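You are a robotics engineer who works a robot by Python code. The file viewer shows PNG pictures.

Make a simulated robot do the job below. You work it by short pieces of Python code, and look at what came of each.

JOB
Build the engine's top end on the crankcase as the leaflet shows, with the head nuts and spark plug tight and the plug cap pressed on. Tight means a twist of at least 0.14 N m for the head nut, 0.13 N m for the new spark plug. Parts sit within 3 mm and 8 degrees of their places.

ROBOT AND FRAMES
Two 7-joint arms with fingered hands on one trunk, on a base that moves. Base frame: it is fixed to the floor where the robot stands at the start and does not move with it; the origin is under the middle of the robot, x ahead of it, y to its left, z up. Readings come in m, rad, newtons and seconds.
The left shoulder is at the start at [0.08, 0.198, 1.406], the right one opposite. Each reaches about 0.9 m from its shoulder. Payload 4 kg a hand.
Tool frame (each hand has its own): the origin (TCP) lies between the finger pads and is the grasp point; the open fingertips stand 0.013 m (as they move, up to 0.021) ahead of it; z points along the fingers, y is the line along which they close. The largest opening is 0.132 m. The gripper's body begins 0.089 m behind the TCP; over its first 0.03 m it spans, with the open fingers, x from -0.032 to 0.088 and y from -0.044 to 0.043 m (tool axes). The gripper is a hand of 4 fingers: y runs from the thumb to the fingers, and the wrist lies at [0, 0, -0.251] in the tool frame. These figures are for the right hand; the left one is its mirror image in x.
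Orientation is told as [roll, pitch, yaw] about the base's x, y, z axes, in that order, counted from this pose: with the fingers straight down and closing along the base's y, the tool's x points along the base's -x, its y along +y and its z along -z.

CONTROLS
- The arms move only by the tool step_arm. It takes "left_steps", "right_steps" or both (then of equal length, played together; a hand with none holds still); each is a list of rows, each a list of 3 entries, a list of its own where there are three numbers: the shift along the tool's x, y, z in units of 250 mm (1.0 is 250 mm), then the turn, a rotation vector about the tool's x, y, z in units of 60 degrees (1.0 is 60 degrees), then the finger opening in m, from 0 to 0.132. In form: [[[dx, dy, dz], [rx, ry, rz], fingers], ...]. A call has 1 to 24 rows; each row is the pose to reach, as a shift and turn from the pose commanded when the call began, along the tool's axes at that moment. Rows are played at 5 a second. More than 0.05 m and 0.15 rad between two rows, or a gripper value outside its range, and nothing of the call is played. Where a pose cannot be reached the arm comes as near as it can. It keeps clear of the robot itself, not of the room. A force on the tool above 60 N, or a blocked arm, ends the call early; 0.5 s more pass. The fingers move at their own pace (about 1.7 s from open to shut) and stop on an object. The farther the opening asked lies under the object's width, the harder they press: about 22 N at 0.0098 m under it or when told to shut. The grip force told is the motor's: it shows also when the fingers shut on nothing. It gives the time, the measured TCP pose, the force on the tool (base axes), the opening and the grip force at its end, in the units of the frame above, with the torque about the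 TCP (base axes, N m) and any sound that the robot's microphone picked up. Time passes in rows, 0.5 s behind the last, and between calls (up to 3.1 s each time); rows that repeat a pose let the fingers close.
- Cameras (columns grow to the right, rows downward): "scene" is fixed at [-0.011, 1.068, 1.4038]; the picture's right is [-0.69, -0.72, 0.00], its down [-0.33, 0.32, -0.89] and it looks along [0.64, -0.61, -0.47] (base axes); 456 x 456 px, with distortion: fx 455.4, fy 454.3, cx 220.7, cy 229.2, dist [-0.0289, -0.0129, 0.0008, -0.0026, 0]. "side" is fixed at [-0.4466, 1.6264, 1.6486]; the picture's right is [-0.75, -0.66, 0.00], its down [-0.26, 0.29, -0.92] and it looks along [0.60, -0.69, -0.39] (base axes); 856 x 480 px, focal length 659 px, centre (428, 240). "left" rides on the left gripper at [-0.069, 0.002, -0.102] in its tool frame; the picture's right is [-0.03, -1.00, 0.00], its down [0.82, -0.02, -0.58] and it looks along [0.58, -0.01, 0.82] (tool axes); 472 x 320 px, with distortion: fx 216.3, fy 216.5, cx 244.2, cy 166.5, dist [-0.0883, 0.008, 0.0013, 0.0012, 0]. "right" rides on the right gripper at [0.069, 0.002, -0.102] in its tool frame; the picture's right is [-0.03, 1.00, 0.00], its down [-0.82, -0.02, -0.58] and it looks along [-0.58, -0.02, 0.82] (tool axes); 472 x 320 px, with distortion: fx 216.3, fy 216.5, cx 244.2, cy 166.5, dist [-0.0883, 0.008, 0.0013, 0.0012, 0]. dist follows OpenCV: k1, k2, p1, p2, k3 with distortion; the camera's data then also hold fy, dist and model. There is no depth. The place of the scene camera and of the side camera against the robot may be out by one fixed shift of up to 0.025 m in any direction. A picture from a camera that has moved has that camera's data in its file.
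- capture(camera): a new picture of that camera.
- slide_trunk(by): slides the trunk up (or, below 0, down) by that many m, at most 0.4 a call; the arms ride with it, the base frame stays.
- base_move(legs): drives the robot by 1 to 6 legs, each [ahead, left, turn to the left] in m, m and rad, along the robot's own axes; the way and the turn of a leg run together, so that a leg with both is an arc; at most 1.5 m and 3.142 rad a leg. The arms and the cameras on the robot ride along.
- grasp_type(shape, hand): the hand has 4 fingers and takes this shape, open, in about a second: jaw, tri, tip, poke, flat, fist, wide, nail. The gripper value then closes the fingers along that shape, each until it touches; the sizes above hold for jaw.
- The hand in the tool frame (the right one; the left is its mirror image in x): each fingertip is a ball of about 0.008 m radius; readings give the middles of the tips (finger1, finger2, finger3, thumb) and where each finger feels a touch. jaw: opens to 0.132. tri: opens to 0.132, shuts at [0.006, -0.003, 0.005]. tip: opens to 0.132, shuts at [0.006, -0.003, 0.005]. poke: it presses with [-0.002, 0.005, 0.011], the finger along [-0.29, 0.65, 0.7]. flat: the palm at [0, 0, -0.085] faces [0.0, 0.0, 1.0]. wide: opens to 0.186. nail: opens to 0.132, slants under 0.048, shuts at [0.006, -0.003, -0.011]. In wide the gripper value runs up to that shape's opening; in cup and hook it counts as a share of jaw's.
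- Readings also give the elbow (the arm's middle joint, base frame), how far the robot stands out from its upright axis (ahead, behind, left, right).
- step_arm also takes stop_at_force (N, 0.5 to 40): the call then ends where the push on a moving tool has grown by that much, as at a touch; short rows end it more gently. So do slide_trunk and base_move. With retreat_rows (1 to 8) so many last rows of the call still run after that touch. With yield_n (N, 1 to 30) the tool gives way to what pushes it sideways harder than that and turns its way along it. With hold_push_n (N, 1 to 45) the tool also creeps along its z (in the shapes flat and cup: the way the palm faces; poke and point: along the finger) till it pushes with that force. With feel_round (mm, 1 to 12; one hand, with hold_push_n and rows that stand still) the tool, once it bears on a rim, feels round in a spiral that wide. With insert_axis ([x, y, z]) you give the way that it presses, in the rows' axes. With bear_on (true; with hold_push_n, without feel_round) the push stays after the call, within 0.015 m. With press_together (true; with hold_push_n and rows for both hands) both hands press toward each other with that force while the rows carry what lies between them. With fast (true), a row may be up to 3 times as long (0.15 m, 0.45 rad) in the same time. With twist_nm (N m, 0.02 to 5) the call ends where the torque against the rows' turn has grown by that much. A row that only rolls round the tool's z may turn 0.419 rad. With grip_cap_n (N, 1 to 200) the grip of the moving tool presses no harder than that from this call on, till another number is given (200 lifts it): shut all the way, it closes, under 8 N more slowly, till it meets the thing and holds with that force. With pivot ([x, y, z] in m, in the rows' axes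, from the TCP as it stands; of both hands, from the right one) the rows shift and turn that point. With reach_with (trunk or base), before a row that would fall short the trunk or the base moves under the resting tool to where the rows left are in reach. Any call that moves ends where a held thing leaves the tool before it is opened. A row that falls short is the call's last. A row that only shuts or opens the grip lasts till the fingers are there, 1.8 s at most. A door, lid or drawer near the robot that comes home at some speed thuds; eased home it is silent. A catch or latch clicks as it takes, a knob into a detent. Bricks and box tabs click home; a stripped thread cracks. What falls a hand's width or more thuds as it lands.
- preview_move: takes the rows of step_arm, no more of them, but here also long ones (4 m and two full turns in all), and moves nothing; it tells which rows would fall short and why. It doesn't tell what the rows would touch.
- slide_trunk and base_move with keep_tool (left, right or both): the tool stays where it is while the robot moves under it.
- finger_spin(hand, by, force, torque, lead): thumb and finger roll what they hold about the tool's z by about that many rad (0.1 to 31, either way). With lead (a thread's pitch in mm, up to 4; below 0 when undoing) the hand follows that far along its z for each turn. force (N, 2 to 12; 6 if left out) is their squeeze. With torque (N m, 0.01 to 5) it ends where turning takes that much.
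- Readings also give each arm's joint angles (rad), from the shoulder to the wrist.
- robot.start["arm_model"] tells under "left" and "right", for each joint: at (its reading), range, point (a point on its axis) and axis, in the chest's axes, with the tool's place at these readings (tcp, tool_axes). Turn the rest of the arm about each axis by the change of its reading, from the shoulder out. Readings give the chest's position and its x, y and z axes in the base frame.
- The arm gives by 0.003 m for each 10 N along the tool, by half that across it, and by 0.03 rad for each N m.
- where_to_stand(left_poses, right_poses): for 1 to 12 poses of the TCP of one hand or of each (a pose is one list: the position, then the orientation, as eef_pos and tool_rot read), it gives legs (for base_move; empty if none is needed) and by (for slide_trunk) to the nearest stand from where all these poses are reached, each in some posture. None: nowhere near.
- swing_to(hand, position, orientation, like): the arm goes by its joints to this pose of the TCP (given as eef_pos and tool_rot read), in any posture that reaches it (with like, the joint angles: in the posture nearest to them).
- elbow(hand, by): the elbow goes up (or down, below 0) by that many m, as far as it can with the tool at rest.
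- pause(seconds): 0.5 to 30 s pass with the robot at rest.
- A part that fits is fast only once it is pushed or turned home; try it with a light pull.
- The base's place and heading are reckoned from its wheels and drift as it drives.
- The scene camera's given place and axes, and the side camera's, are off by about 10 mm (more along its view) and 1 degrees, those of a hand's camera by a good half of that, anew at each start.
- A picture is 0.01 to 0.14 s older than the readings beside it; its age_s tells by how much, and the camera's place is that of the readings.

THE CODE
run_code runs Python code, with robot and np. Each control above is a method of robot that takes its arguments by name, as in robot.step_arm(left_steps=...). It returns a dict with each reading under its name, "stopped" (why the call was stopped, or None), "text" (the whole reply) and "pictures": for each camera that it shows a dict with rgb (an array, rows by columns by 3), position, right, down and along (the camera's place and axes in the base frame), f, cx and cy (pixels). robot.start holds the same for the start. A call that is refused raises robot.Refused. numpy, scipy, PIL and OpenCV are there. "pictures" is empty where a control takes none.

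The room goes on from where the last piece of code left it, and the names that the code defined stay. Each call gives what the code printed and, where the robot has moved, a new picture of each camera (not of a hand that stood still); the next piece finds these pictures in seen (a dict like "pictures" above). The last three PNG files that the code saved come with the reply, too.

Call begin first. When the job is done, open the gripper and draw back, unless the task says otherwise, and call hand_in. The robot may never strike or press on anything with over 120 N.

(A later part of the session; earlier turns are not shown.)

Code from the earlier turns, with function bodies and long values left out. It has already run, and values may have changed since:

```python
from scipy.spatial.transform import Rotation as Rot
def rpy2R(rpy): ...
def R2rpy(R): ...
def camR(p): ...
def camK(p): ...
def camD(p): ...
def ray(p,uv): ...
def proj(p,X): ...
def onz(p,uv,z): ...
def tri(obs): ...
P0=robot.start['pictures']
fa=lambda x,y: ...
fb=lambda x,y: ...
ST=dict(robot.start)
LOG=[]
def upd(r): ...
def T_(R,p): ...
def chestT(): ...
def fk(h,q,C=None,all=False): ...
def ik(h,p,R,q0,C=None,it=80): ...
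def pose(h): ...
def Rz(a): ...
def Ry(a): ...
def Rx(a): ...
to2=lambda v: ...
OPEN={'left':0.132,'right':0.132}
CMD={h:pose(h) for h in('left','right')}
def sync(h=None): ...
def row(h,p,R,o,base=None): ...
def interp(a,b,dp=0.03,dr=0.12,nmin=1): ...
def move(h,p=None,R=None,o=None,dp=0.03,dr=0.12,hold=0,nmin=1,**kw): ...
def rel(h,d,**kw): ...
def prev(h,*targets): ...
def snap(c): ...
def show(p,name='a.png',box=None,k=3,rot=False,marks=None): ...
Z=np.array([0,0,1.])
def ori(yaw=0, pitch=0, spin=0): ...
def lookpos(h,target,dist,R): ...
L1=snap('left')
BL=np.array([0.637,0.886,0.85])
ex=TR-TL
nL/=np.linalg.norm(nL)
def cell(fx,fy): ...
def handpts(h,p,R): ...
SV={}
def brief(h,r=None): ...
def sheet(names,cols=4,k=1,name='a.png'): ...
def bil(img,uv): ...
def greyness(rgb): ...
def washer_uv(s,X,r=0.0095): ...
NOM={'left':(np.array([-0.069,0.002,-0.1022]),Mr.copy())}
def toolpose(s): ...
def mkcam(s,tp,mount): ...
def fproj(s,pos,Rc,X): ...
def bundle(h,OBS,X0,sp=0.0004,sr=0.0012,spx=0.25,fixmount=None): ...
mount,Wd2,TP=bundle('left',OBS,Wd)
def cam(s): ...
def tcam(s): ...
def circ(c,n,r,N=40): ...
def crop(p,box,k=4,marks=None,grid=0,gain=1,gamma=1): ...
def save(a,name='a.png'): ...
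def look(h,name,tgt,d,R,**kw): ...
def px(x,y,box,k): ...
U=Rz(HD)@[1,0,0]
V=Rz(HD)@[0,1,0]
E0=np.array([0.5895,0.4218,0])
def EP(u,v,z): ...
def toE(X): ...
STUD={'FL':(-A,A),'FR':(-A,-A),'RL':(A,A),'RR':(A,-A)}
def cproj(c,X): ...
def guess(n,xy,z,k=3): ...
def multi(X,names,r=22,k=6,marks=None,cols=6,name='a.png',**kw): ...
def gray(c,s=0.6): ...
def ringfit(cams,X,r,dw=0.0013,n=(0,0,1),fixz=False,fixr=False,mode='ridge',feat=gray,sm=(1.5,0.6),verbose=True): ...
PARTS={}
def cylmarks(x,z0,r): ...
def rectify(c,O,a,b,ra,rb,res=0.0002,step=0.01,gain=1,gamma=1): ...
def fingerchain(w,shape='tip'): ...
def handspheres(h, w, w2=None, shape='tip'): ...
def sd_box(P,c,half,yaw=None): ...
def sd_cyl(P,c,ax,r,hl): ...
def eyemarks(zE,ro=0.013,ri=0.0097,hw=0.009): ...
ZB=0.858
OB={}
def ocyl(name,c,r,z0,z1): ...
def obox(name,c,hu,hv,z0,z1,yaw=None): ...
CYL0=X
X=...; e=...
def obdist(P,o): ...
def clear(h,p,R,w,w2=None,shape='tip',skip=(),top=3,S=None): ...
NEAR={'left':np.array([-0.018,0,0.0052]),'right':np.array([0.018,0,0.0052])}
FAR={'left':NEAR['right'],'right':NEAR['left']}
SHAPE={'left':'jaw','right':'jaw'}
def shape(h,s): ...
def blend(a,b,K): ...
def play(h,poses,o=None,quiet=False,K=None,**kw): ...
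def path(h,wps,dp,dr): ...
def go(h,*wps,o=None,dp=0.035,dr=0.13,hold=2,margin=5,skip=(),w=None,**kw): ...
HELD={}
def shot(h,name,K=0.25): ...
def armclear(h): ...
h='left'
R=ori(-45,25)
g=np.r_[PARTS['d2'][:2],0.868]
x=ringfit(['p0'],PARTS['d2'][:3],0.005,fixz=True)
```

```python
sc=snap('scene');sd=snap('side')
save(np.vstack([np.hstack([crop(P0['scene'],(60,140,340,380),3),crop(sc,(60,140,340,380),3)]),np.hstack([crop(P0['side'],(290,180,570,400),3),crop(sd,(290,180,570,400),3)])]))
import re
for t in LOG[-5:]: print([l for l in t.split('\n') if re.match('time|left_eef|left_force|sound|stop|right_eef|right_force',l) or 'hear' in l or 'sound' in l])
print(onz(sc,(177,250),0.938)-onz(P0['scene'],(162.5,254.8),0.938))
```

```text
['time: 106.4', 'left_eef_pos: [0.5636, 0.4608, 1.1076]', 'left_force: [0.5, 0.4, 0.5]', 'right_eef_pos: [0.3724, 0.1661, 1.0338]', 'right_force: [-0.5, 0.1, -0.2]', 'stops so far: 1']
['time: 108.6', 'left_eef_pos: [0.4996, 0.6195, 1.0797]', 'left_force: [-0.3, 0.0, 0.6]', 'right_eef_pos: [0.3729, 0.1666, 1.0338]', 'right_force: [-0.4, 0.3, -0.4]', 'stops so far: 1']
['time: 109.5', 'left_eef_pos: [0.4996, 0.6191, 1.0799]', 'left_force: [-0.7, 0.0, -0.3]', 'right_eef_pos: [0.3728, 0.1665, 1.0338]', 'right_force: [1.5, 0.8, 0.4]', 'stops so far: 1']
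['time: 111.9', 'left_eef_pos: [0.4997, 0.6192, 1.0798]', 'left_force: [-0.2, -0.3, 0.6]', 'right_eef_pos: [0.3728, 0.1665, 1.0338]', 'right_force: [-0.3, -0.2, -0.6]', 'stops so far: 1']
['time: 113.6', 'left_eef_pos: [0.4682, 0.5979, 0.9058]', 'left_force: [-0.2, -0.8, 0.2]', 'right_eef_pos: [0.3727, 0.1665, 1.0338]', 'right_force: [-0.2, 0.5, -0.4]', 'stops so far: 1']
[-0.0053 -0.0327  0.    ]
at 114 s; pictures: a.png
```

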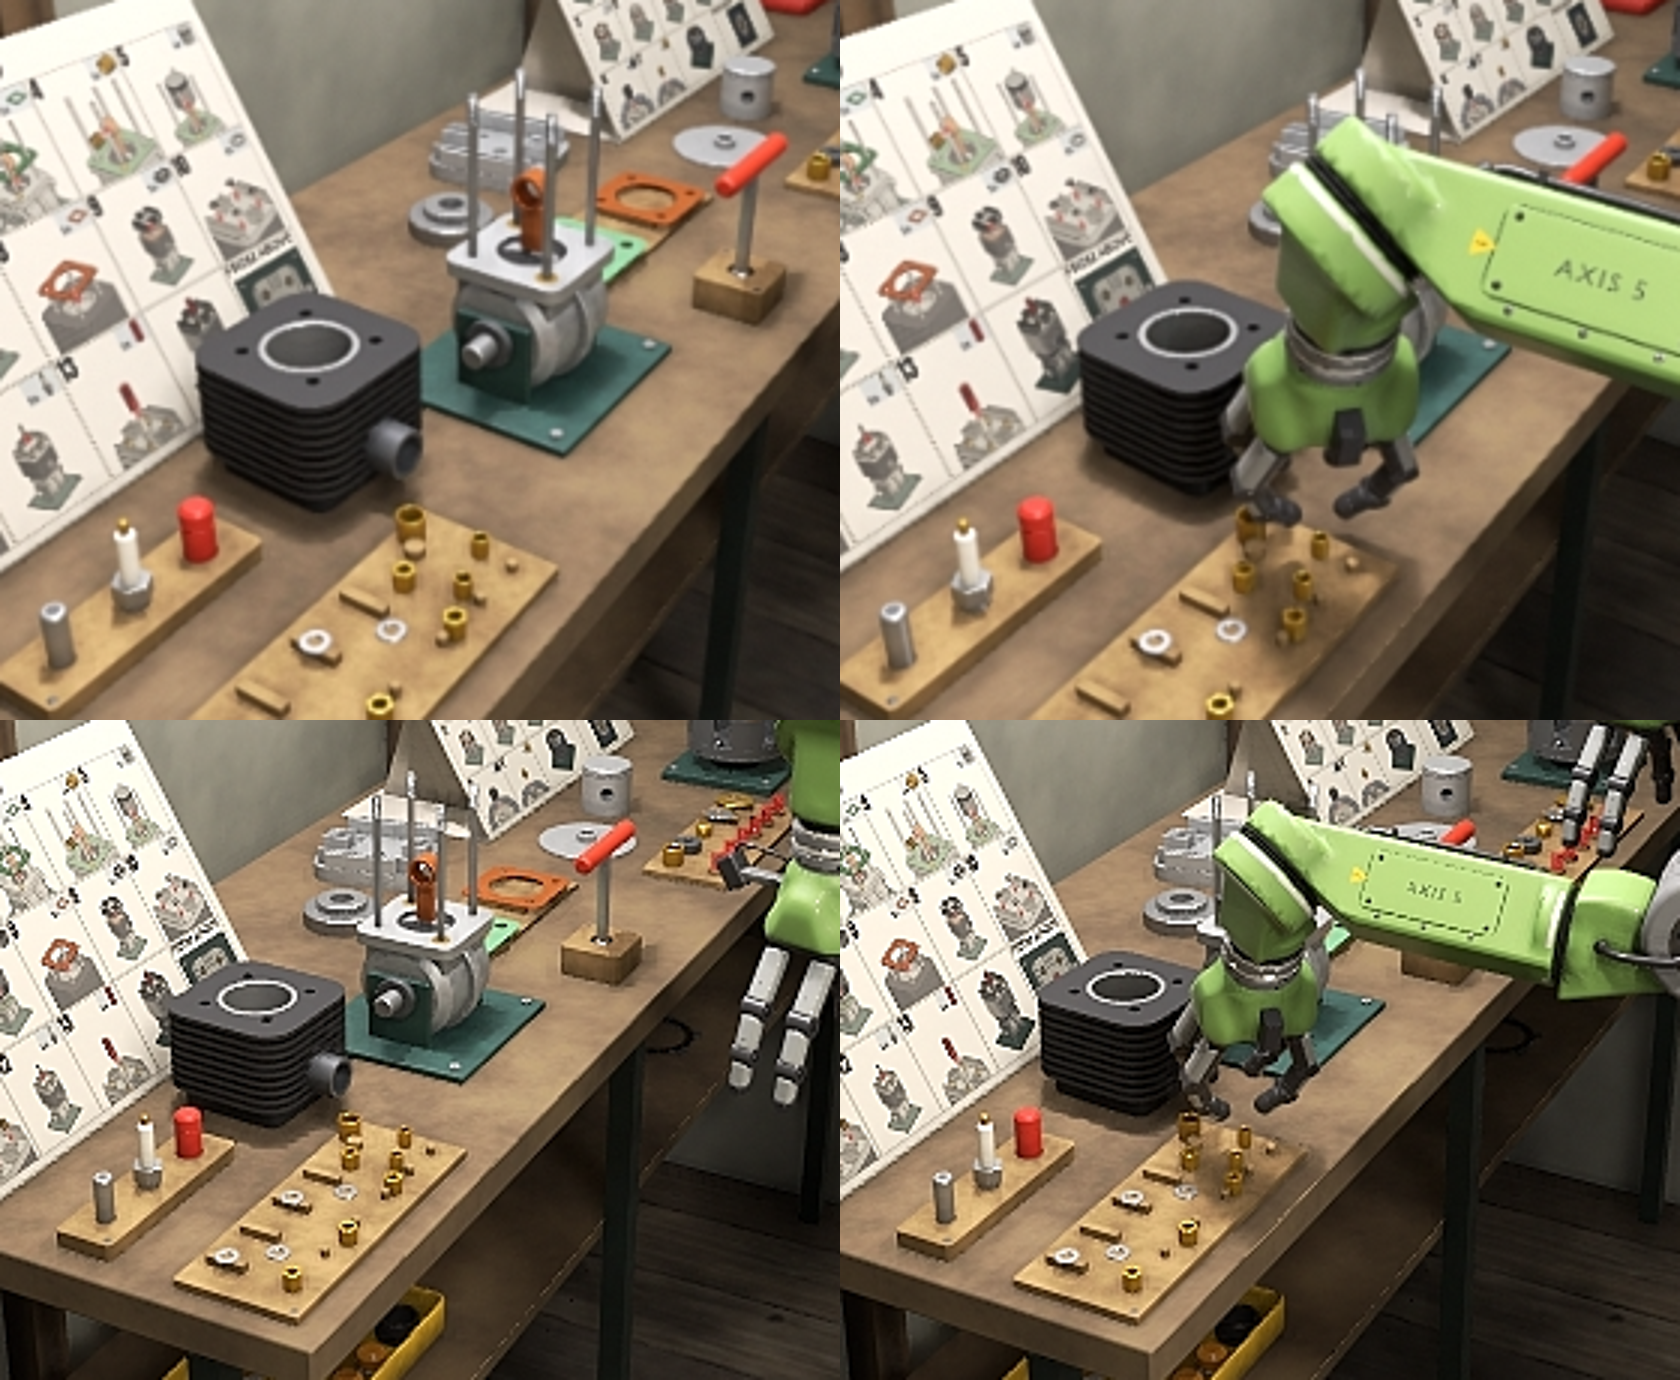

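```python
CYL0=CYL0+[-0.0053,-0.0327,0];obox('cyl',CYL0,.062,.062,.85,.94);OB['stub']=('c',CYL0*[1,1,0]-0.07*U+0.885*Z,U,.02,.015)
g=np.r_[x[:2],0.8675]
go(h,(g-R@FAR[h],R),dp=0.006,margin=0,skip=('d2','board'),stop_at_force=4,hold=2);shot(h,'p1')
x=ringfit(['p1'],x[:3],0.005,fixz=True);c=cam('p1');print('in tool',(c['tp'][1].T@(np.r_[x[:2],0.8675]-c['tp'][0])-FAR[h])*1000)
save(crop(c,(180,120,320,230),7,cproj(c,cylmarks(x,ZB,0.0059))))
```

```text
L t=115.4 p=[0.469  0.5976 0.8805] rpy=[  0.2 -24.7 -32.2] F=[-0.12, 0.18, 0.68] M=[0.03, 0.02, 0.05] w=0.0196 g=0.1 dcmd=[2.  0.7 0.7] q=[ 0.17 -0.54  1.03  1.13  0.84 -1.63  1.1 ] cz=1.4047 | left_touch: [None, [0.0227, 0.0171, 0.0144], None, None] | stops so far: 1
[0.4551 0.6051 0.8723 0.005 ] [48.]
in tool [0.791  0.1491 0.1915]
at 115 s; pictures: scene, left, side, a.png
```

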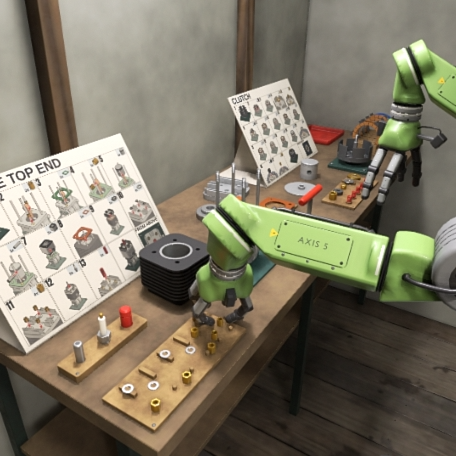

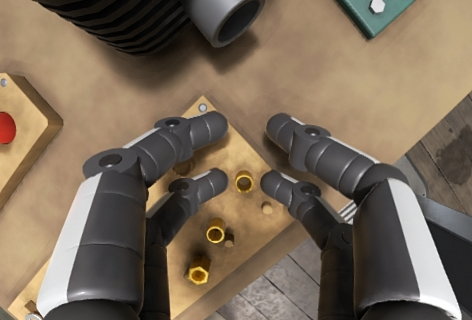

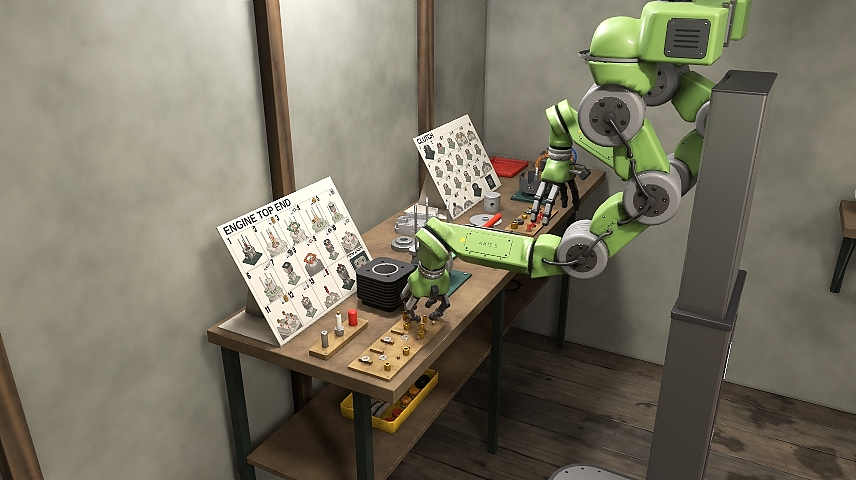

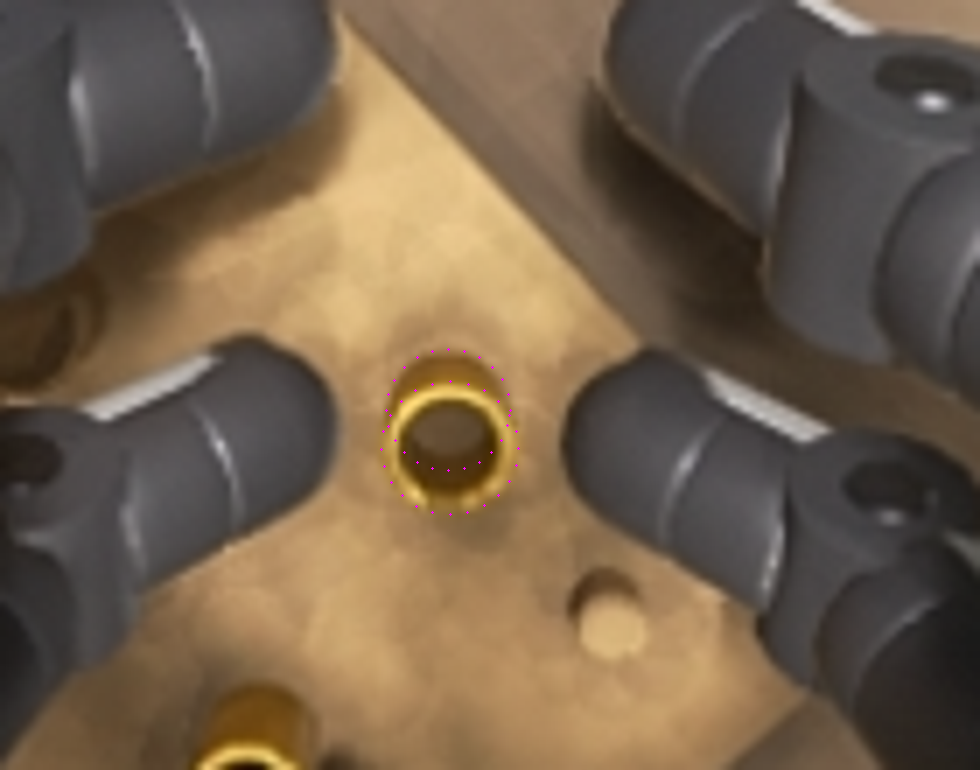

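```python
g=np.r_[x[:2],0.8686]
go(h,(g-R@FAR[h],R),margin=None,hold=1)
play(h,[CMD[h]]*3,0.014);play(h,[CMD[h]]*6,0.007);shot(h,'p2');print(ST['left_fingertips'])
go(h,(CMD[h][0]+0.03*Z,None),dp=0.008,margin=None);shot(h,'p3')
save(np.hstack([crop(SV[n],(205,150,285,220),10) for n in('p2','p3')]))
```

```text
L t=116.0 p=[0.4688 0.5975 0.8805] rpy=[  0.1 -24.7 -32. ] F=[-0.7, -0.8, 1.0] M=[0.05, -0.02, 0.06] w=0.0199 g=0.0 dcmd=[ 1.7 -0.1 -0.4] q=[ 0.17 -0.54  1.03  1.13  0.84 -1.63  1.1 ] cz=1.4047 | left_touch: [None, [0.0233, 0.0175, 0.0139], None, None] | stops so far: 1
L t=117.3 p=[0.4681 0.5973 0.8813] rpy=[  0.2 -24.7 -32.2] F=[-0.18, 0.05, 1.05] M=[0.05, 0.03, 0.02] w=0.0139 g=0.1 dcmd=[ 0.5 -0.3  0.5] q=[ 0.17 -0.54  1.03  1.13  0.84 -1.63  1.1 ] cz=1.4047 | left_touch: [None, [0.0234, 0.0158, 0.0151], [0.0228, -0.0145, 0.0152], None] | stops so far: 1
L t=119.4 p=[0.467  0.5958 0.8805] rpy=[  0.3 -24.6 -32.1] F=[0.15, 0.14, 0.4] M=[-0.01, 0.02, 0.05] w=0.0105 g=8.5 dcmd=[-0.6 -1.8 -0.3] q=[ 0.17 -0.53  1.03  1.13  0.84 -1.63  1.1 ] cz=1.4047 | left_touch: [None, [0.0195, 0.0052, 0.0046], [0.0179, -0.0061, 0.0039], None] | stops so far: 1
[[-0.0178, 0.0049, 0.002], [0.0182, 0.0112, 0.0045], [0.0182, -0.0125, 0.0035], [-0.0179, -0.0081, 0.0033]]
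L t=121.1 p=[0.466  0.5967 0.9097] rpy=[  0.3 -24.6 -32.1] F=[-0.07, 0.44, -0.06] M=[0.0, 0.01, -0.02] w=0.0106 g=9.3 dcmd=[-1.5 -0.8 -1.1] q=[ 0.17 -0.58  1.11  1.17  0.87 -1.72  1.16] cz=1.4047 | left_touch: [None, [0.0189, 0.0048, 0.0047], [0.0184, -0.0063, 0.0036], None] | stops so far: 1
at 121 s; pictures: scene, left, side, a.png
```

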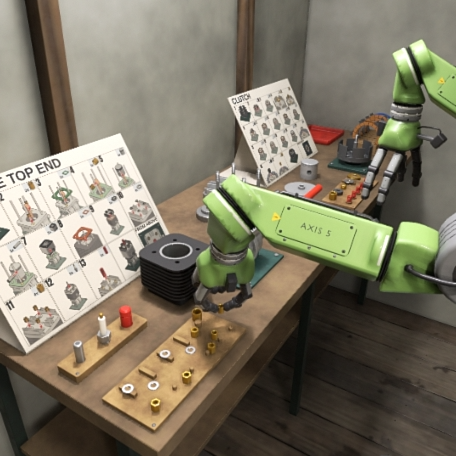

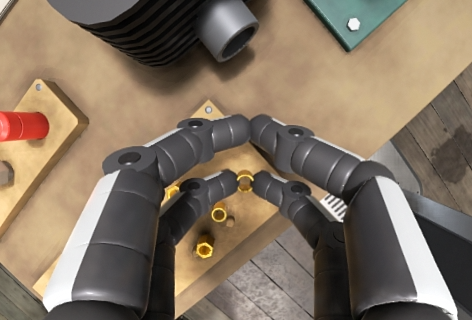

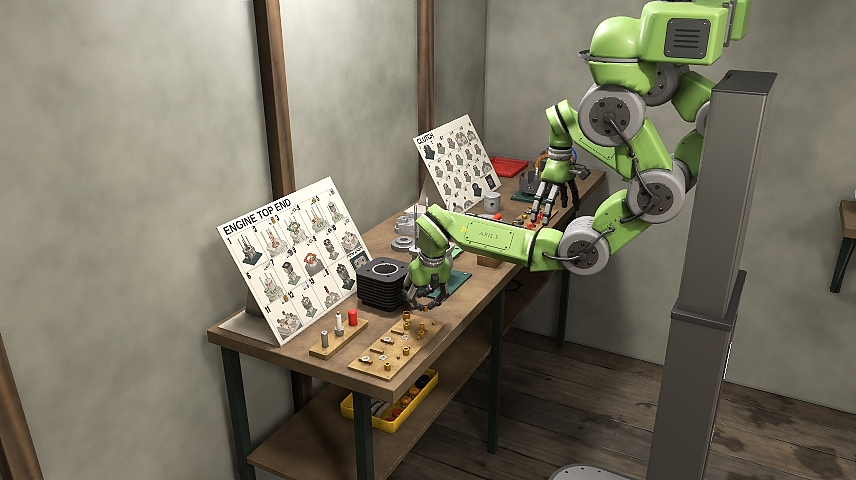

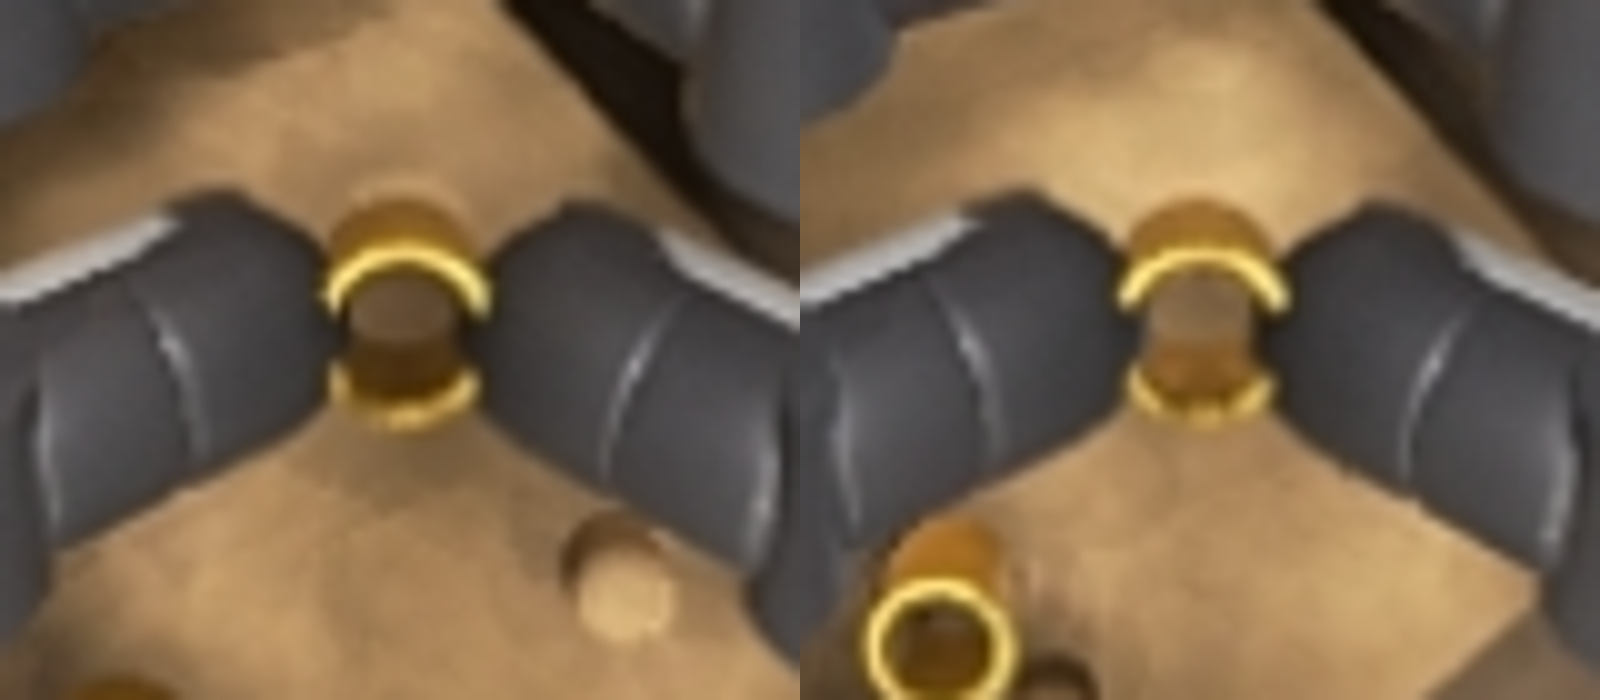

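```python
def inhand(name,uvtop,uvbot,L,top0,ax0):
    # top0: nominal top centre (tool), ax0: nominal axis top->bottom (tool)
    c=tcam(name);pts=[]
    for uv,X in((uvtop,top0),(uvbot,top0+L*ax0)):
        o,d=ray(c,uv);pts.append(o+d*((X-o)@ax0)/(d@ax0))
    ax=pts[1]-pts[0];ax/=np.linalg.norm(ax);print('top',pts[0]*1000,'bot',pts[1]*1000,'tilt',np.degrees(np.cross(ax0,ax)));return pts[0],pts[1],ax
c=cam('p2');ax0=c['tp'][1].T@-Z;top0=c['tp'][1].T@(x[:3]-c['tp'][0]);print(top0,ax0)
xt=ringfit([tcam('p3')],top0,0.005,n=ax0,fixz=True,fixr=True);uvt=cproj(tcam('p3'),xt[:3])[0];print(uvt,cproj(tcam('p3'),xt[:3]+0.014*ax0))
top,bot,ax=inhand('p3',uvt,(244.8,177.8),0.014,top0,ax0)
def align(R,a_tool,a_world):
    v=R@a_tool;k=np.cross(v,a_world);s=np.linalg.norm(k)
    return (Rot.from_rotvec(k/s*np.arctan2(s,v@a_world)).as_matrix() if s>1e-9 else np.eye(3))@R
R=align(ori(0,25),ax,-Z);S_=EP(*STUD['RR'],1.0777)
go(h,([0.49,0.60,1.0],None),([0.54,0.55,1.13],ori(-20,25)),(S_+0.035*Z-R@bot,R),(S_+0.008*Z-R@bot,R),hold=3);shot(h,'q0');print(armclear(h))
c=cam('q0');save(crop(c,(205,140,285,220),12,np.r_[cproj(c,circ(S_,Z,0.0032,16)),cproj(c,circ(S_-0.05*Z,Z,0.004,16))]))
```

```text
[ 0.0168 -0.0001  0.0016] [ 0.4205 -0.0012  0.9073]
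[ 0.0168 -0.0004  0.0016  0.005 ] [35.]
[244.6749 182.9977] [[244.325  177.6743]]
top [16.7717 -0.3638  1.6612] bot [22.7262 -0.7007 14.3316] tilt [ 1.1904  0.3063 -0.5513]
L t=125.6 p=[0.6413 0.4055 1.1116] rpy=[  1.4 -25.2  12.2] F=[0.11, -0.13, -0.19] M=[0.01, 0.04, 0.01] w=0.0106 g=7.7 dcmd=[0.5 3.7 3.3] q=[-0.52  0.16  1.3   0.49  0.39 -1.93  2.69] cz=1.405 | left_touch: [None, [0.0177, 0.0052, 0.005], [0.0183, -0.0058, 0.0041], None] | stops so far: 1
[(197, 'FL'), (198, 'FR')]
at 126 s; pictures: scene, left, side, a.png
```

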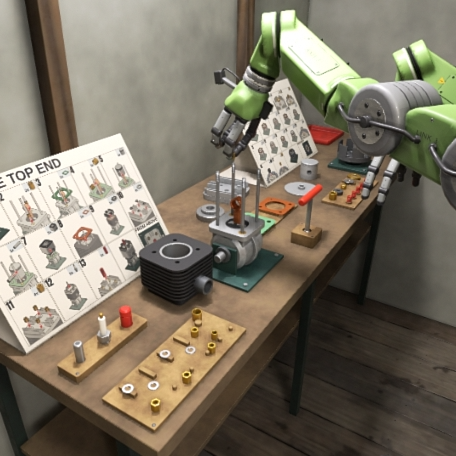

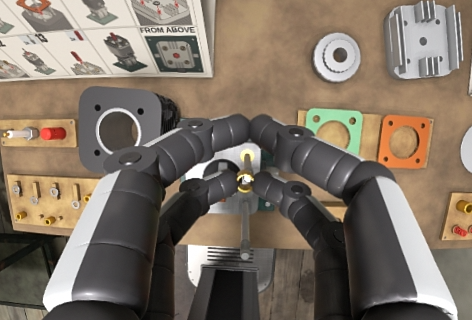

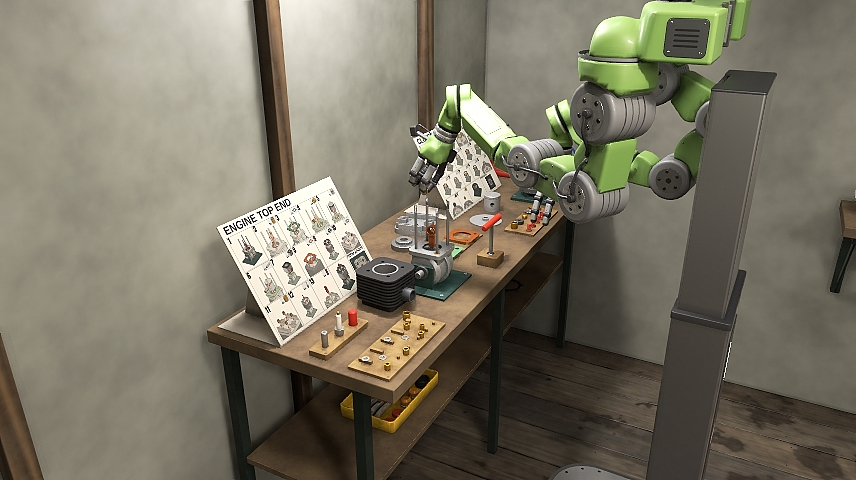

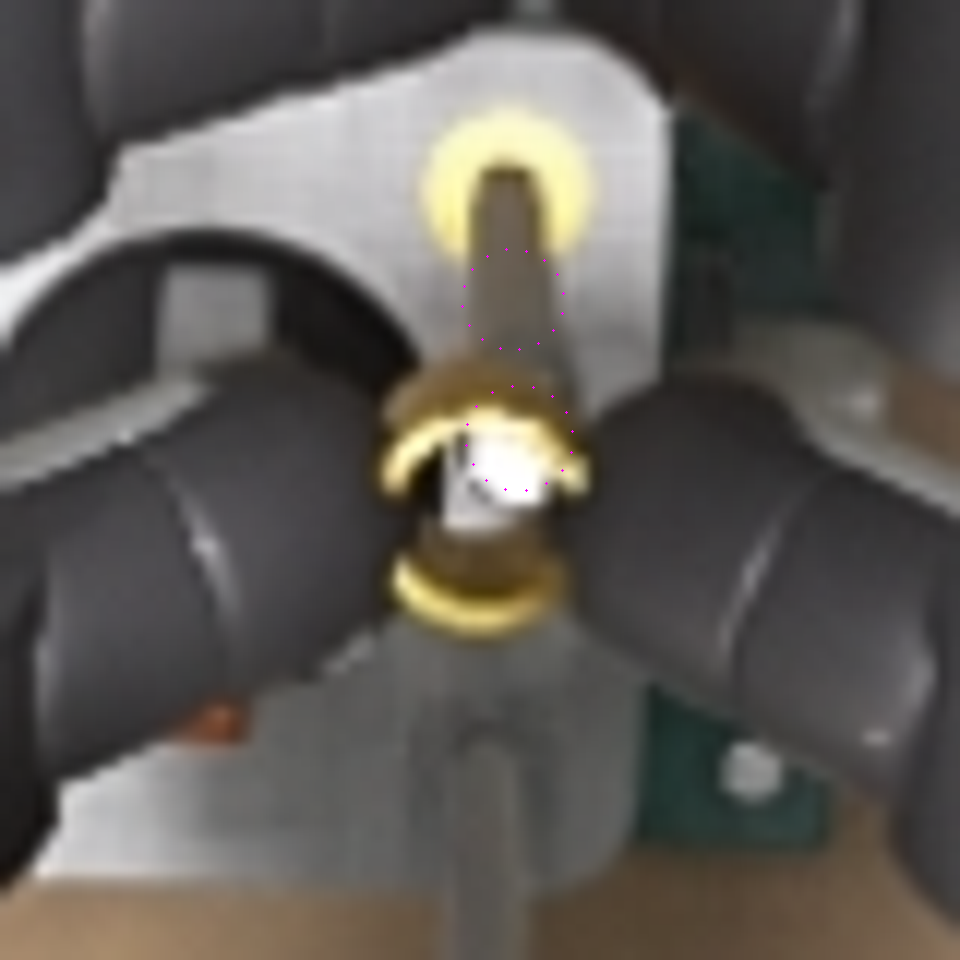

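```python
def servo(h,tool_pt,X,R=None,n=2,name='tmp',tol=0.0003,**kw):
    for i in range(n):
        Rr=CMD[h][1] if R is None else R;p=np.array(X)-Rr@tool_pt
        if i and np.linalg.norm(p-CMD[h][0])<tol:break
        play(h,interp(CMD[h],(p,Rr),0.01,0.1)+[(p,Rr)]*2,quiet=True,**kw);shot(h,name)
    pm,Rm=toolpose(SV[name]);print('servo err est',((CMD[h][0]+CMD[h][1]@tool_pt-X)*1000).round(1),'meas',((pm+Rm@tool_pt-X)*1000).round(1),'F',ST[h+'_force'])
servo(h,bot,S_+0.003*Z,R,n=3,name='q1')
c=cam('q1');S2=EP(*STUD['FR'],1.0777)
save(crop(c,(205,140,285,275),10,np.r_[cproj(c,circ(S_,Z,0.0032,16)),cproj(c,circ(S2,Z,0.0032,16)),cproj(c,circ(S_-0.1267*Z,Z,0.008,16)),cproj(tcam('q1'),circ(bot,ax,0.0043,30))]))
```

```text
servo err est [-0.1 -0.2  0.2] meas [-0.1 -0.3  0.4] F [0.1, 0.4, 0.0]
at 127 s; pictures: scene, left, side, a.png
```

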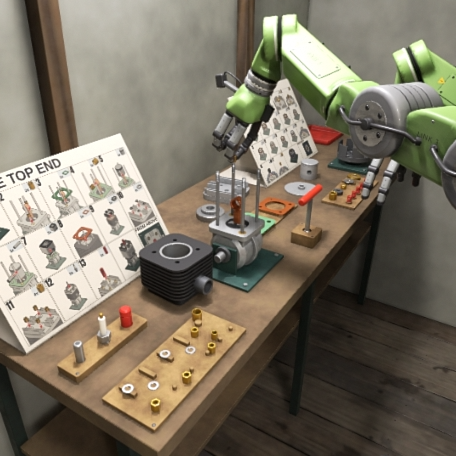

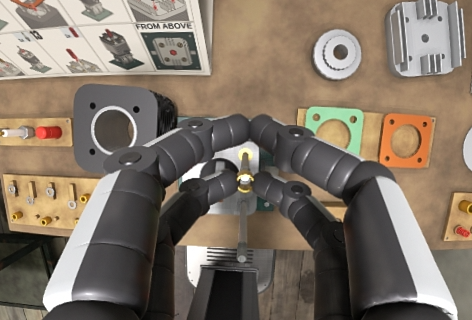

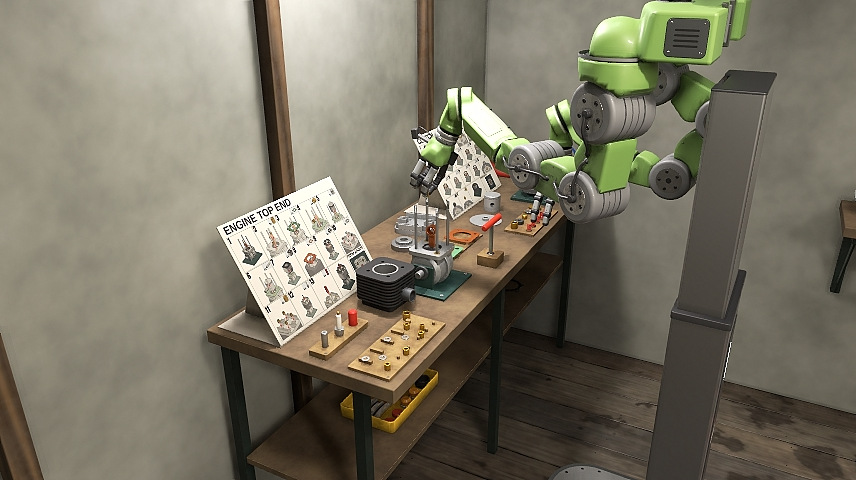

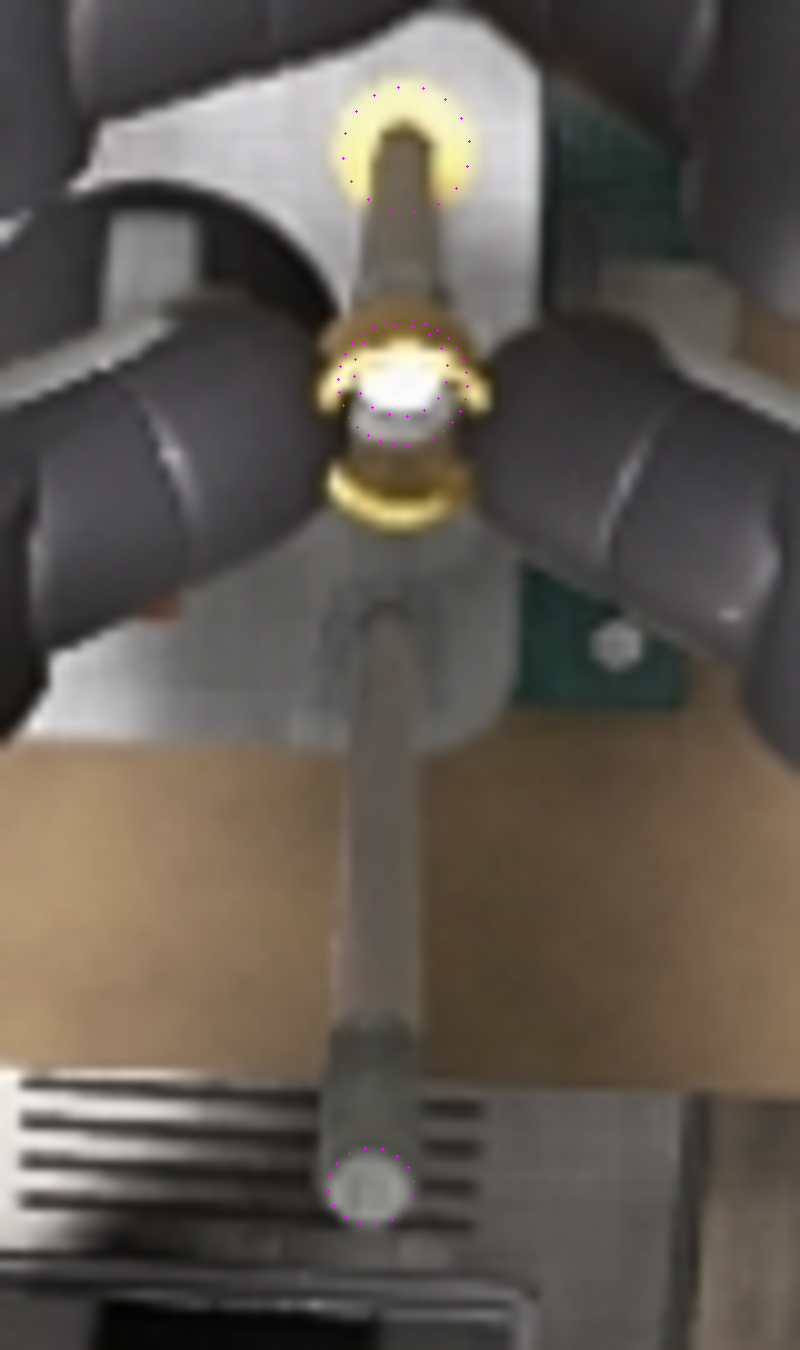

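```python
servo(h,bot,S_+0.003*Z-0.0002*U+0.0002*V,R,n=1)
r=go(h,(CMD[h][0]-0.02*Z,None),dp=0.002,margin=None,stop_at_force=3);shot(h,'q2')
save(crop(SV['q2'],(205,140,285,220),10))
```

```text
servo err est [-0.3 -0.6 -0.5] meas [-0.7 -1.3 -1.1] F [-0.4, 0.3, -0.8]
L t=130.5 p=[0.6399 0.4007 1.0838] rpy=[  1.6 -25.4  12.3] F=[-0.51, 1.21, 0.54] M=[0.05, -0.03, 0.0] w=0.0106 g=7.1 dcmd=[-0.4 -0.7  1. ] q=[-0.53  0.13  1.26  0.51  0.34 -1.86  2.67] cz=1.4049 | left_touch: [None, [0.0181, 0.0045, 0.0031], [0.018, -0.0047, 0.0041], None] | stops so far: 1
at 131 s; pictures: scene, left, side, a.png
```

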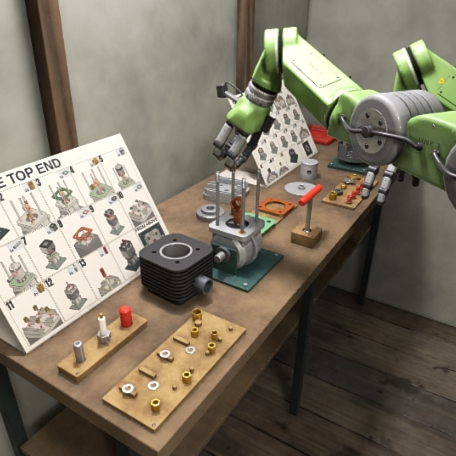

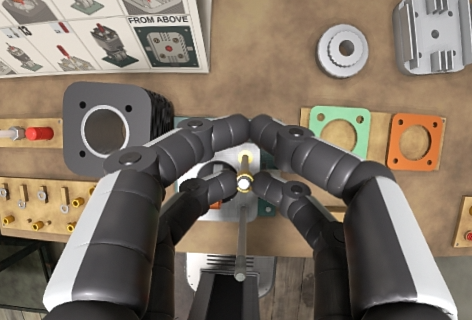

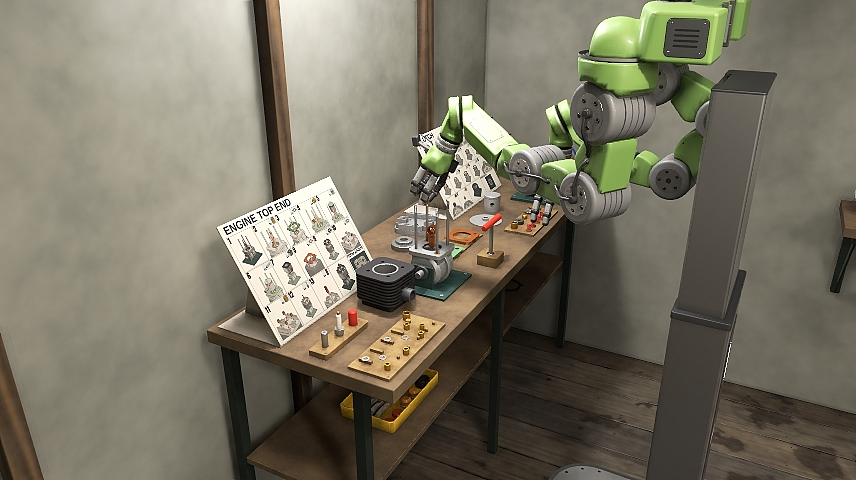

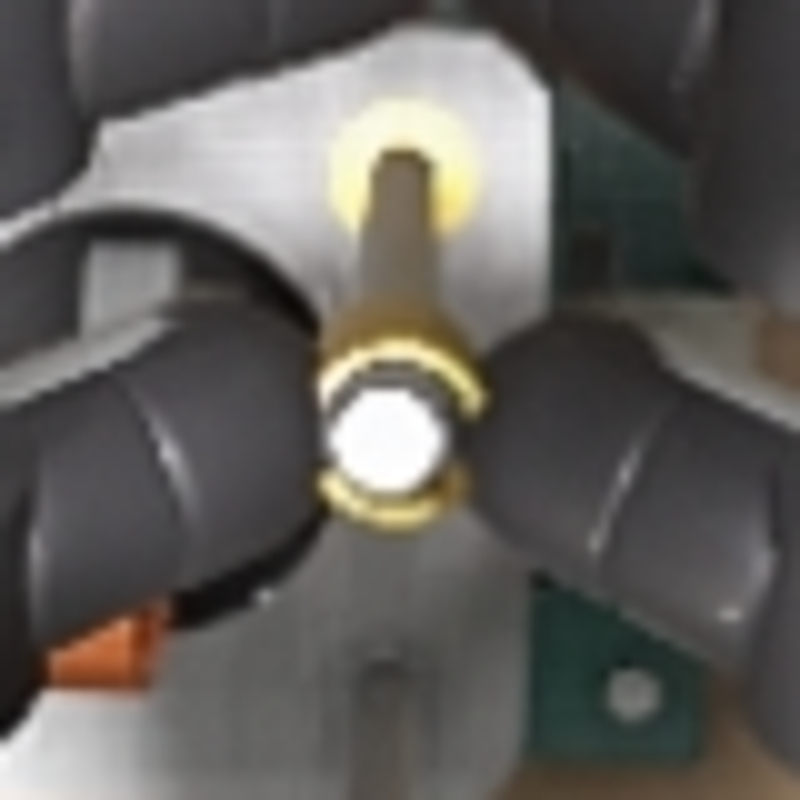

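```python
p=S_*[1,1,0]+0.997*Z-CMD[h][1]@bot+0.0003*V
r=go(h,(CMD[h][0]+0.0008*V-0.003*Z,None),(p,None),dp=0.004,margin=2,skip=('RR',),stop_at_force=6);shot(h,'q3')
if not r['stopped']:
    play(h,[CMD[h]]*4,0.018);shot(h,'q4')
    go(h,(CMD[h][0]+0.115*Z,None),dp=0.012,margin=0,skip=('RR',),stop_at_force=6);shot(h,'q5')
    save(np.hstack([crop(SV[n],(205,120,285,240),7) for n in('q3','q4','q5')]))
```

```text
L t=134.5 p=[0.642  0.4019 1.0181] rpy=[  1.6 -25.4  12.3] F=[-0.9, -0.52, -0.19] M=[0.02, 0.02, 0.02] w=0.0106 g=7.1 dcmd=[ 1.3 -0.2 -1.6] q=[-0.53  0.1   1.15  0.52  0.26 -1.69  2.62] cz=1.405 | left_touch: [None, [0.0187, 0.0048, 0.0042], [0.0181, -0.0046, 0.0041], None] | stops so far: 1
L t=135.9 p=[0.6423 0.4021 1.0181] rpy=[  1.6 -25.4  12.3] F=[-0.19, -0.31, -0.1] M=[0.0, 0.01, -0.01] w=0.0183 g=0.1 dcmd=[ 1.   0.3 -0.7] q=[-0.53  0.1   1.15  0.52  0.26 -1.69  2.62] cz=1.405 | stops so far: 1
L t=141.1 p=[0.6415 0.4023 1.1321] rpy=[  1.6 -25.4  12.3] F=[-0.28, -0.1, 0.23] M=[-0.01, -0.01, 0.0] w=0.0183 g=0.0 dcmd=[ 0.3  0.6 -1.9] q=[-0.53  0.19  1.35  0.46  0.4  -1.97  2.71] cz=1.405 | stops so far: 1
at 141 s; pictures: scene, left, side, a.png
```

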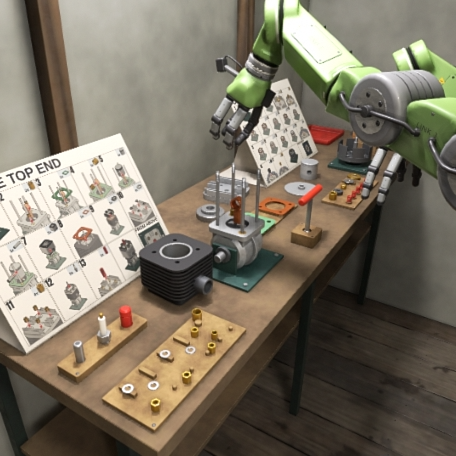

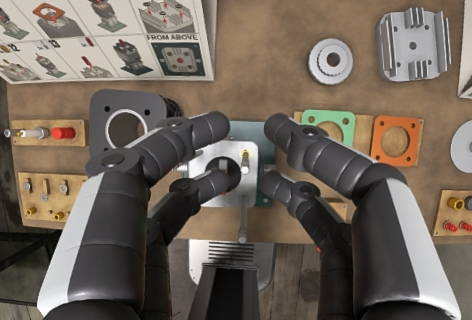

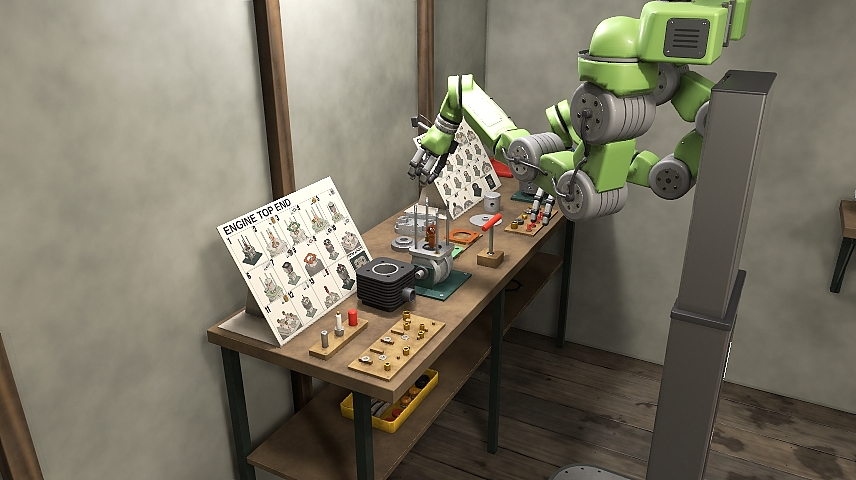

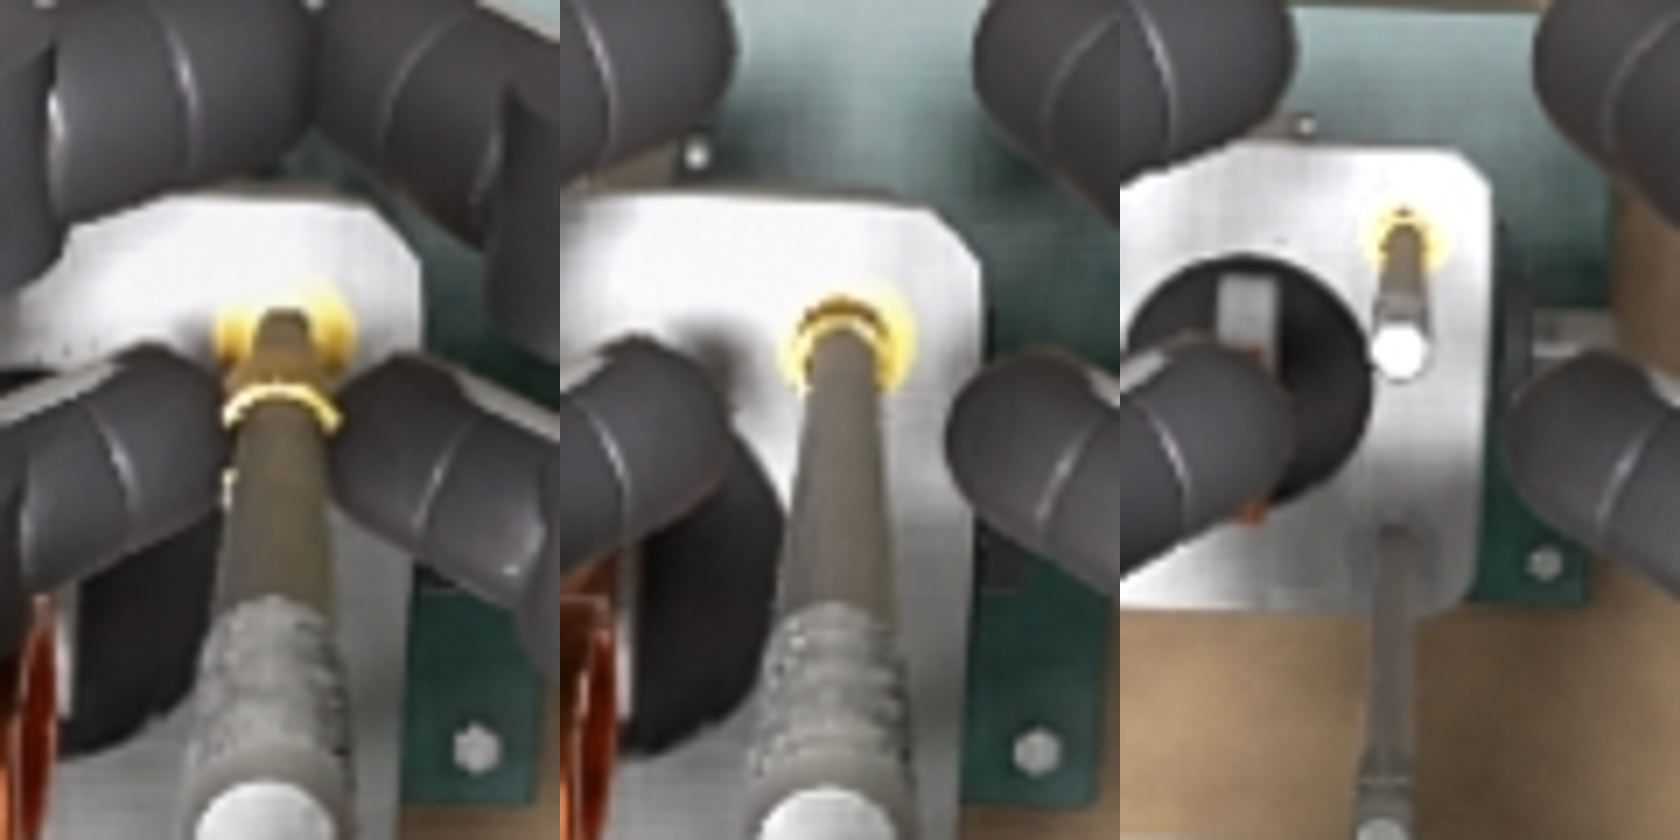

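```python
OB.pop('d2');ocyl('dRR',EP(*STUD['RR'],0),.006,.951,.965)
R=ori(-30,25);g=np.r_[PARTS['d1'][:2],0.8692]
go(h,([0.58,0.50,1.14],None),([0.46,0.63,1.05],R),(g+0.02*Z-R@FAR[h],R),o=0.02)
servo(h,FAR[h],g+0.012*Z,R,name='p0')
x=ringfit(['p0'],PARTS['d1'][:3],0.005,fixz=True);print((x[:3]-PARTS['d1'][:3])*1000)
g=np.r_[x[:2],0.8692]
go(h,(g-R@FAR[h],R),dp=0.004,margin=0,skip=('d1','board'),stop_at_force=4,hold=2);shot(h,'p1')
x=ringfit(['p1'],x[:3],0.005,fixz=True);c=cam('p1');print('in tool',(c['tp'][1].T@(np.r_[x[:2],0.8692]-c['tp'][0])-FAR[h])*1000)
save(crop(c,(180,120,320,230),7,cproj(c,cylmarks(x,ZB,0.0059))))
```

```text
L t=143.5 p=[0.4917 0.593  1.0748] rpy=[  0.  -25.   -8.5] F=[0.7, 0.0, 0.2] M=[-0.04, 0.02, 0.02] w=0.0204 g=0.0 dcmd=[ 42.1 -40.2 173.3] q=[ 0.04 -0.77  1.65  1.14  0.8  -1.96  1.86] cz=1.4049 STOP: stopped in row 10 (left hand): the arm was blocked (arm near the robot's body); the commanded pose is now the measured one | stops so far: 2
Traceback (most recent call last):
  File "code38", line 4, in <module>
    go(h,([0.58,0.50,1.14],None),([0.46,0.63,1.05],R),(g+0.02*Z-R@FAR[h],R),o=0.02)
    ~~^^^^^^^^^^^^^^^^^^^^^^^^^^^^^^^^^^^^^^^^^^^^^^^^^^^^^^^^^^^^^^^^^^^^^^^^^^^^^
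  File "code30", line 42, in go
    if (r['stopped'] and 'stop_at_force' not in kw) or r['short']: raise RuntimeError('stopped')
                                                                   ^^^^^^^^^^^^^^^^^^^^^^^^^^^^^
RuntimeError: stopped
at 144 s; pictures: scene, left, side
```

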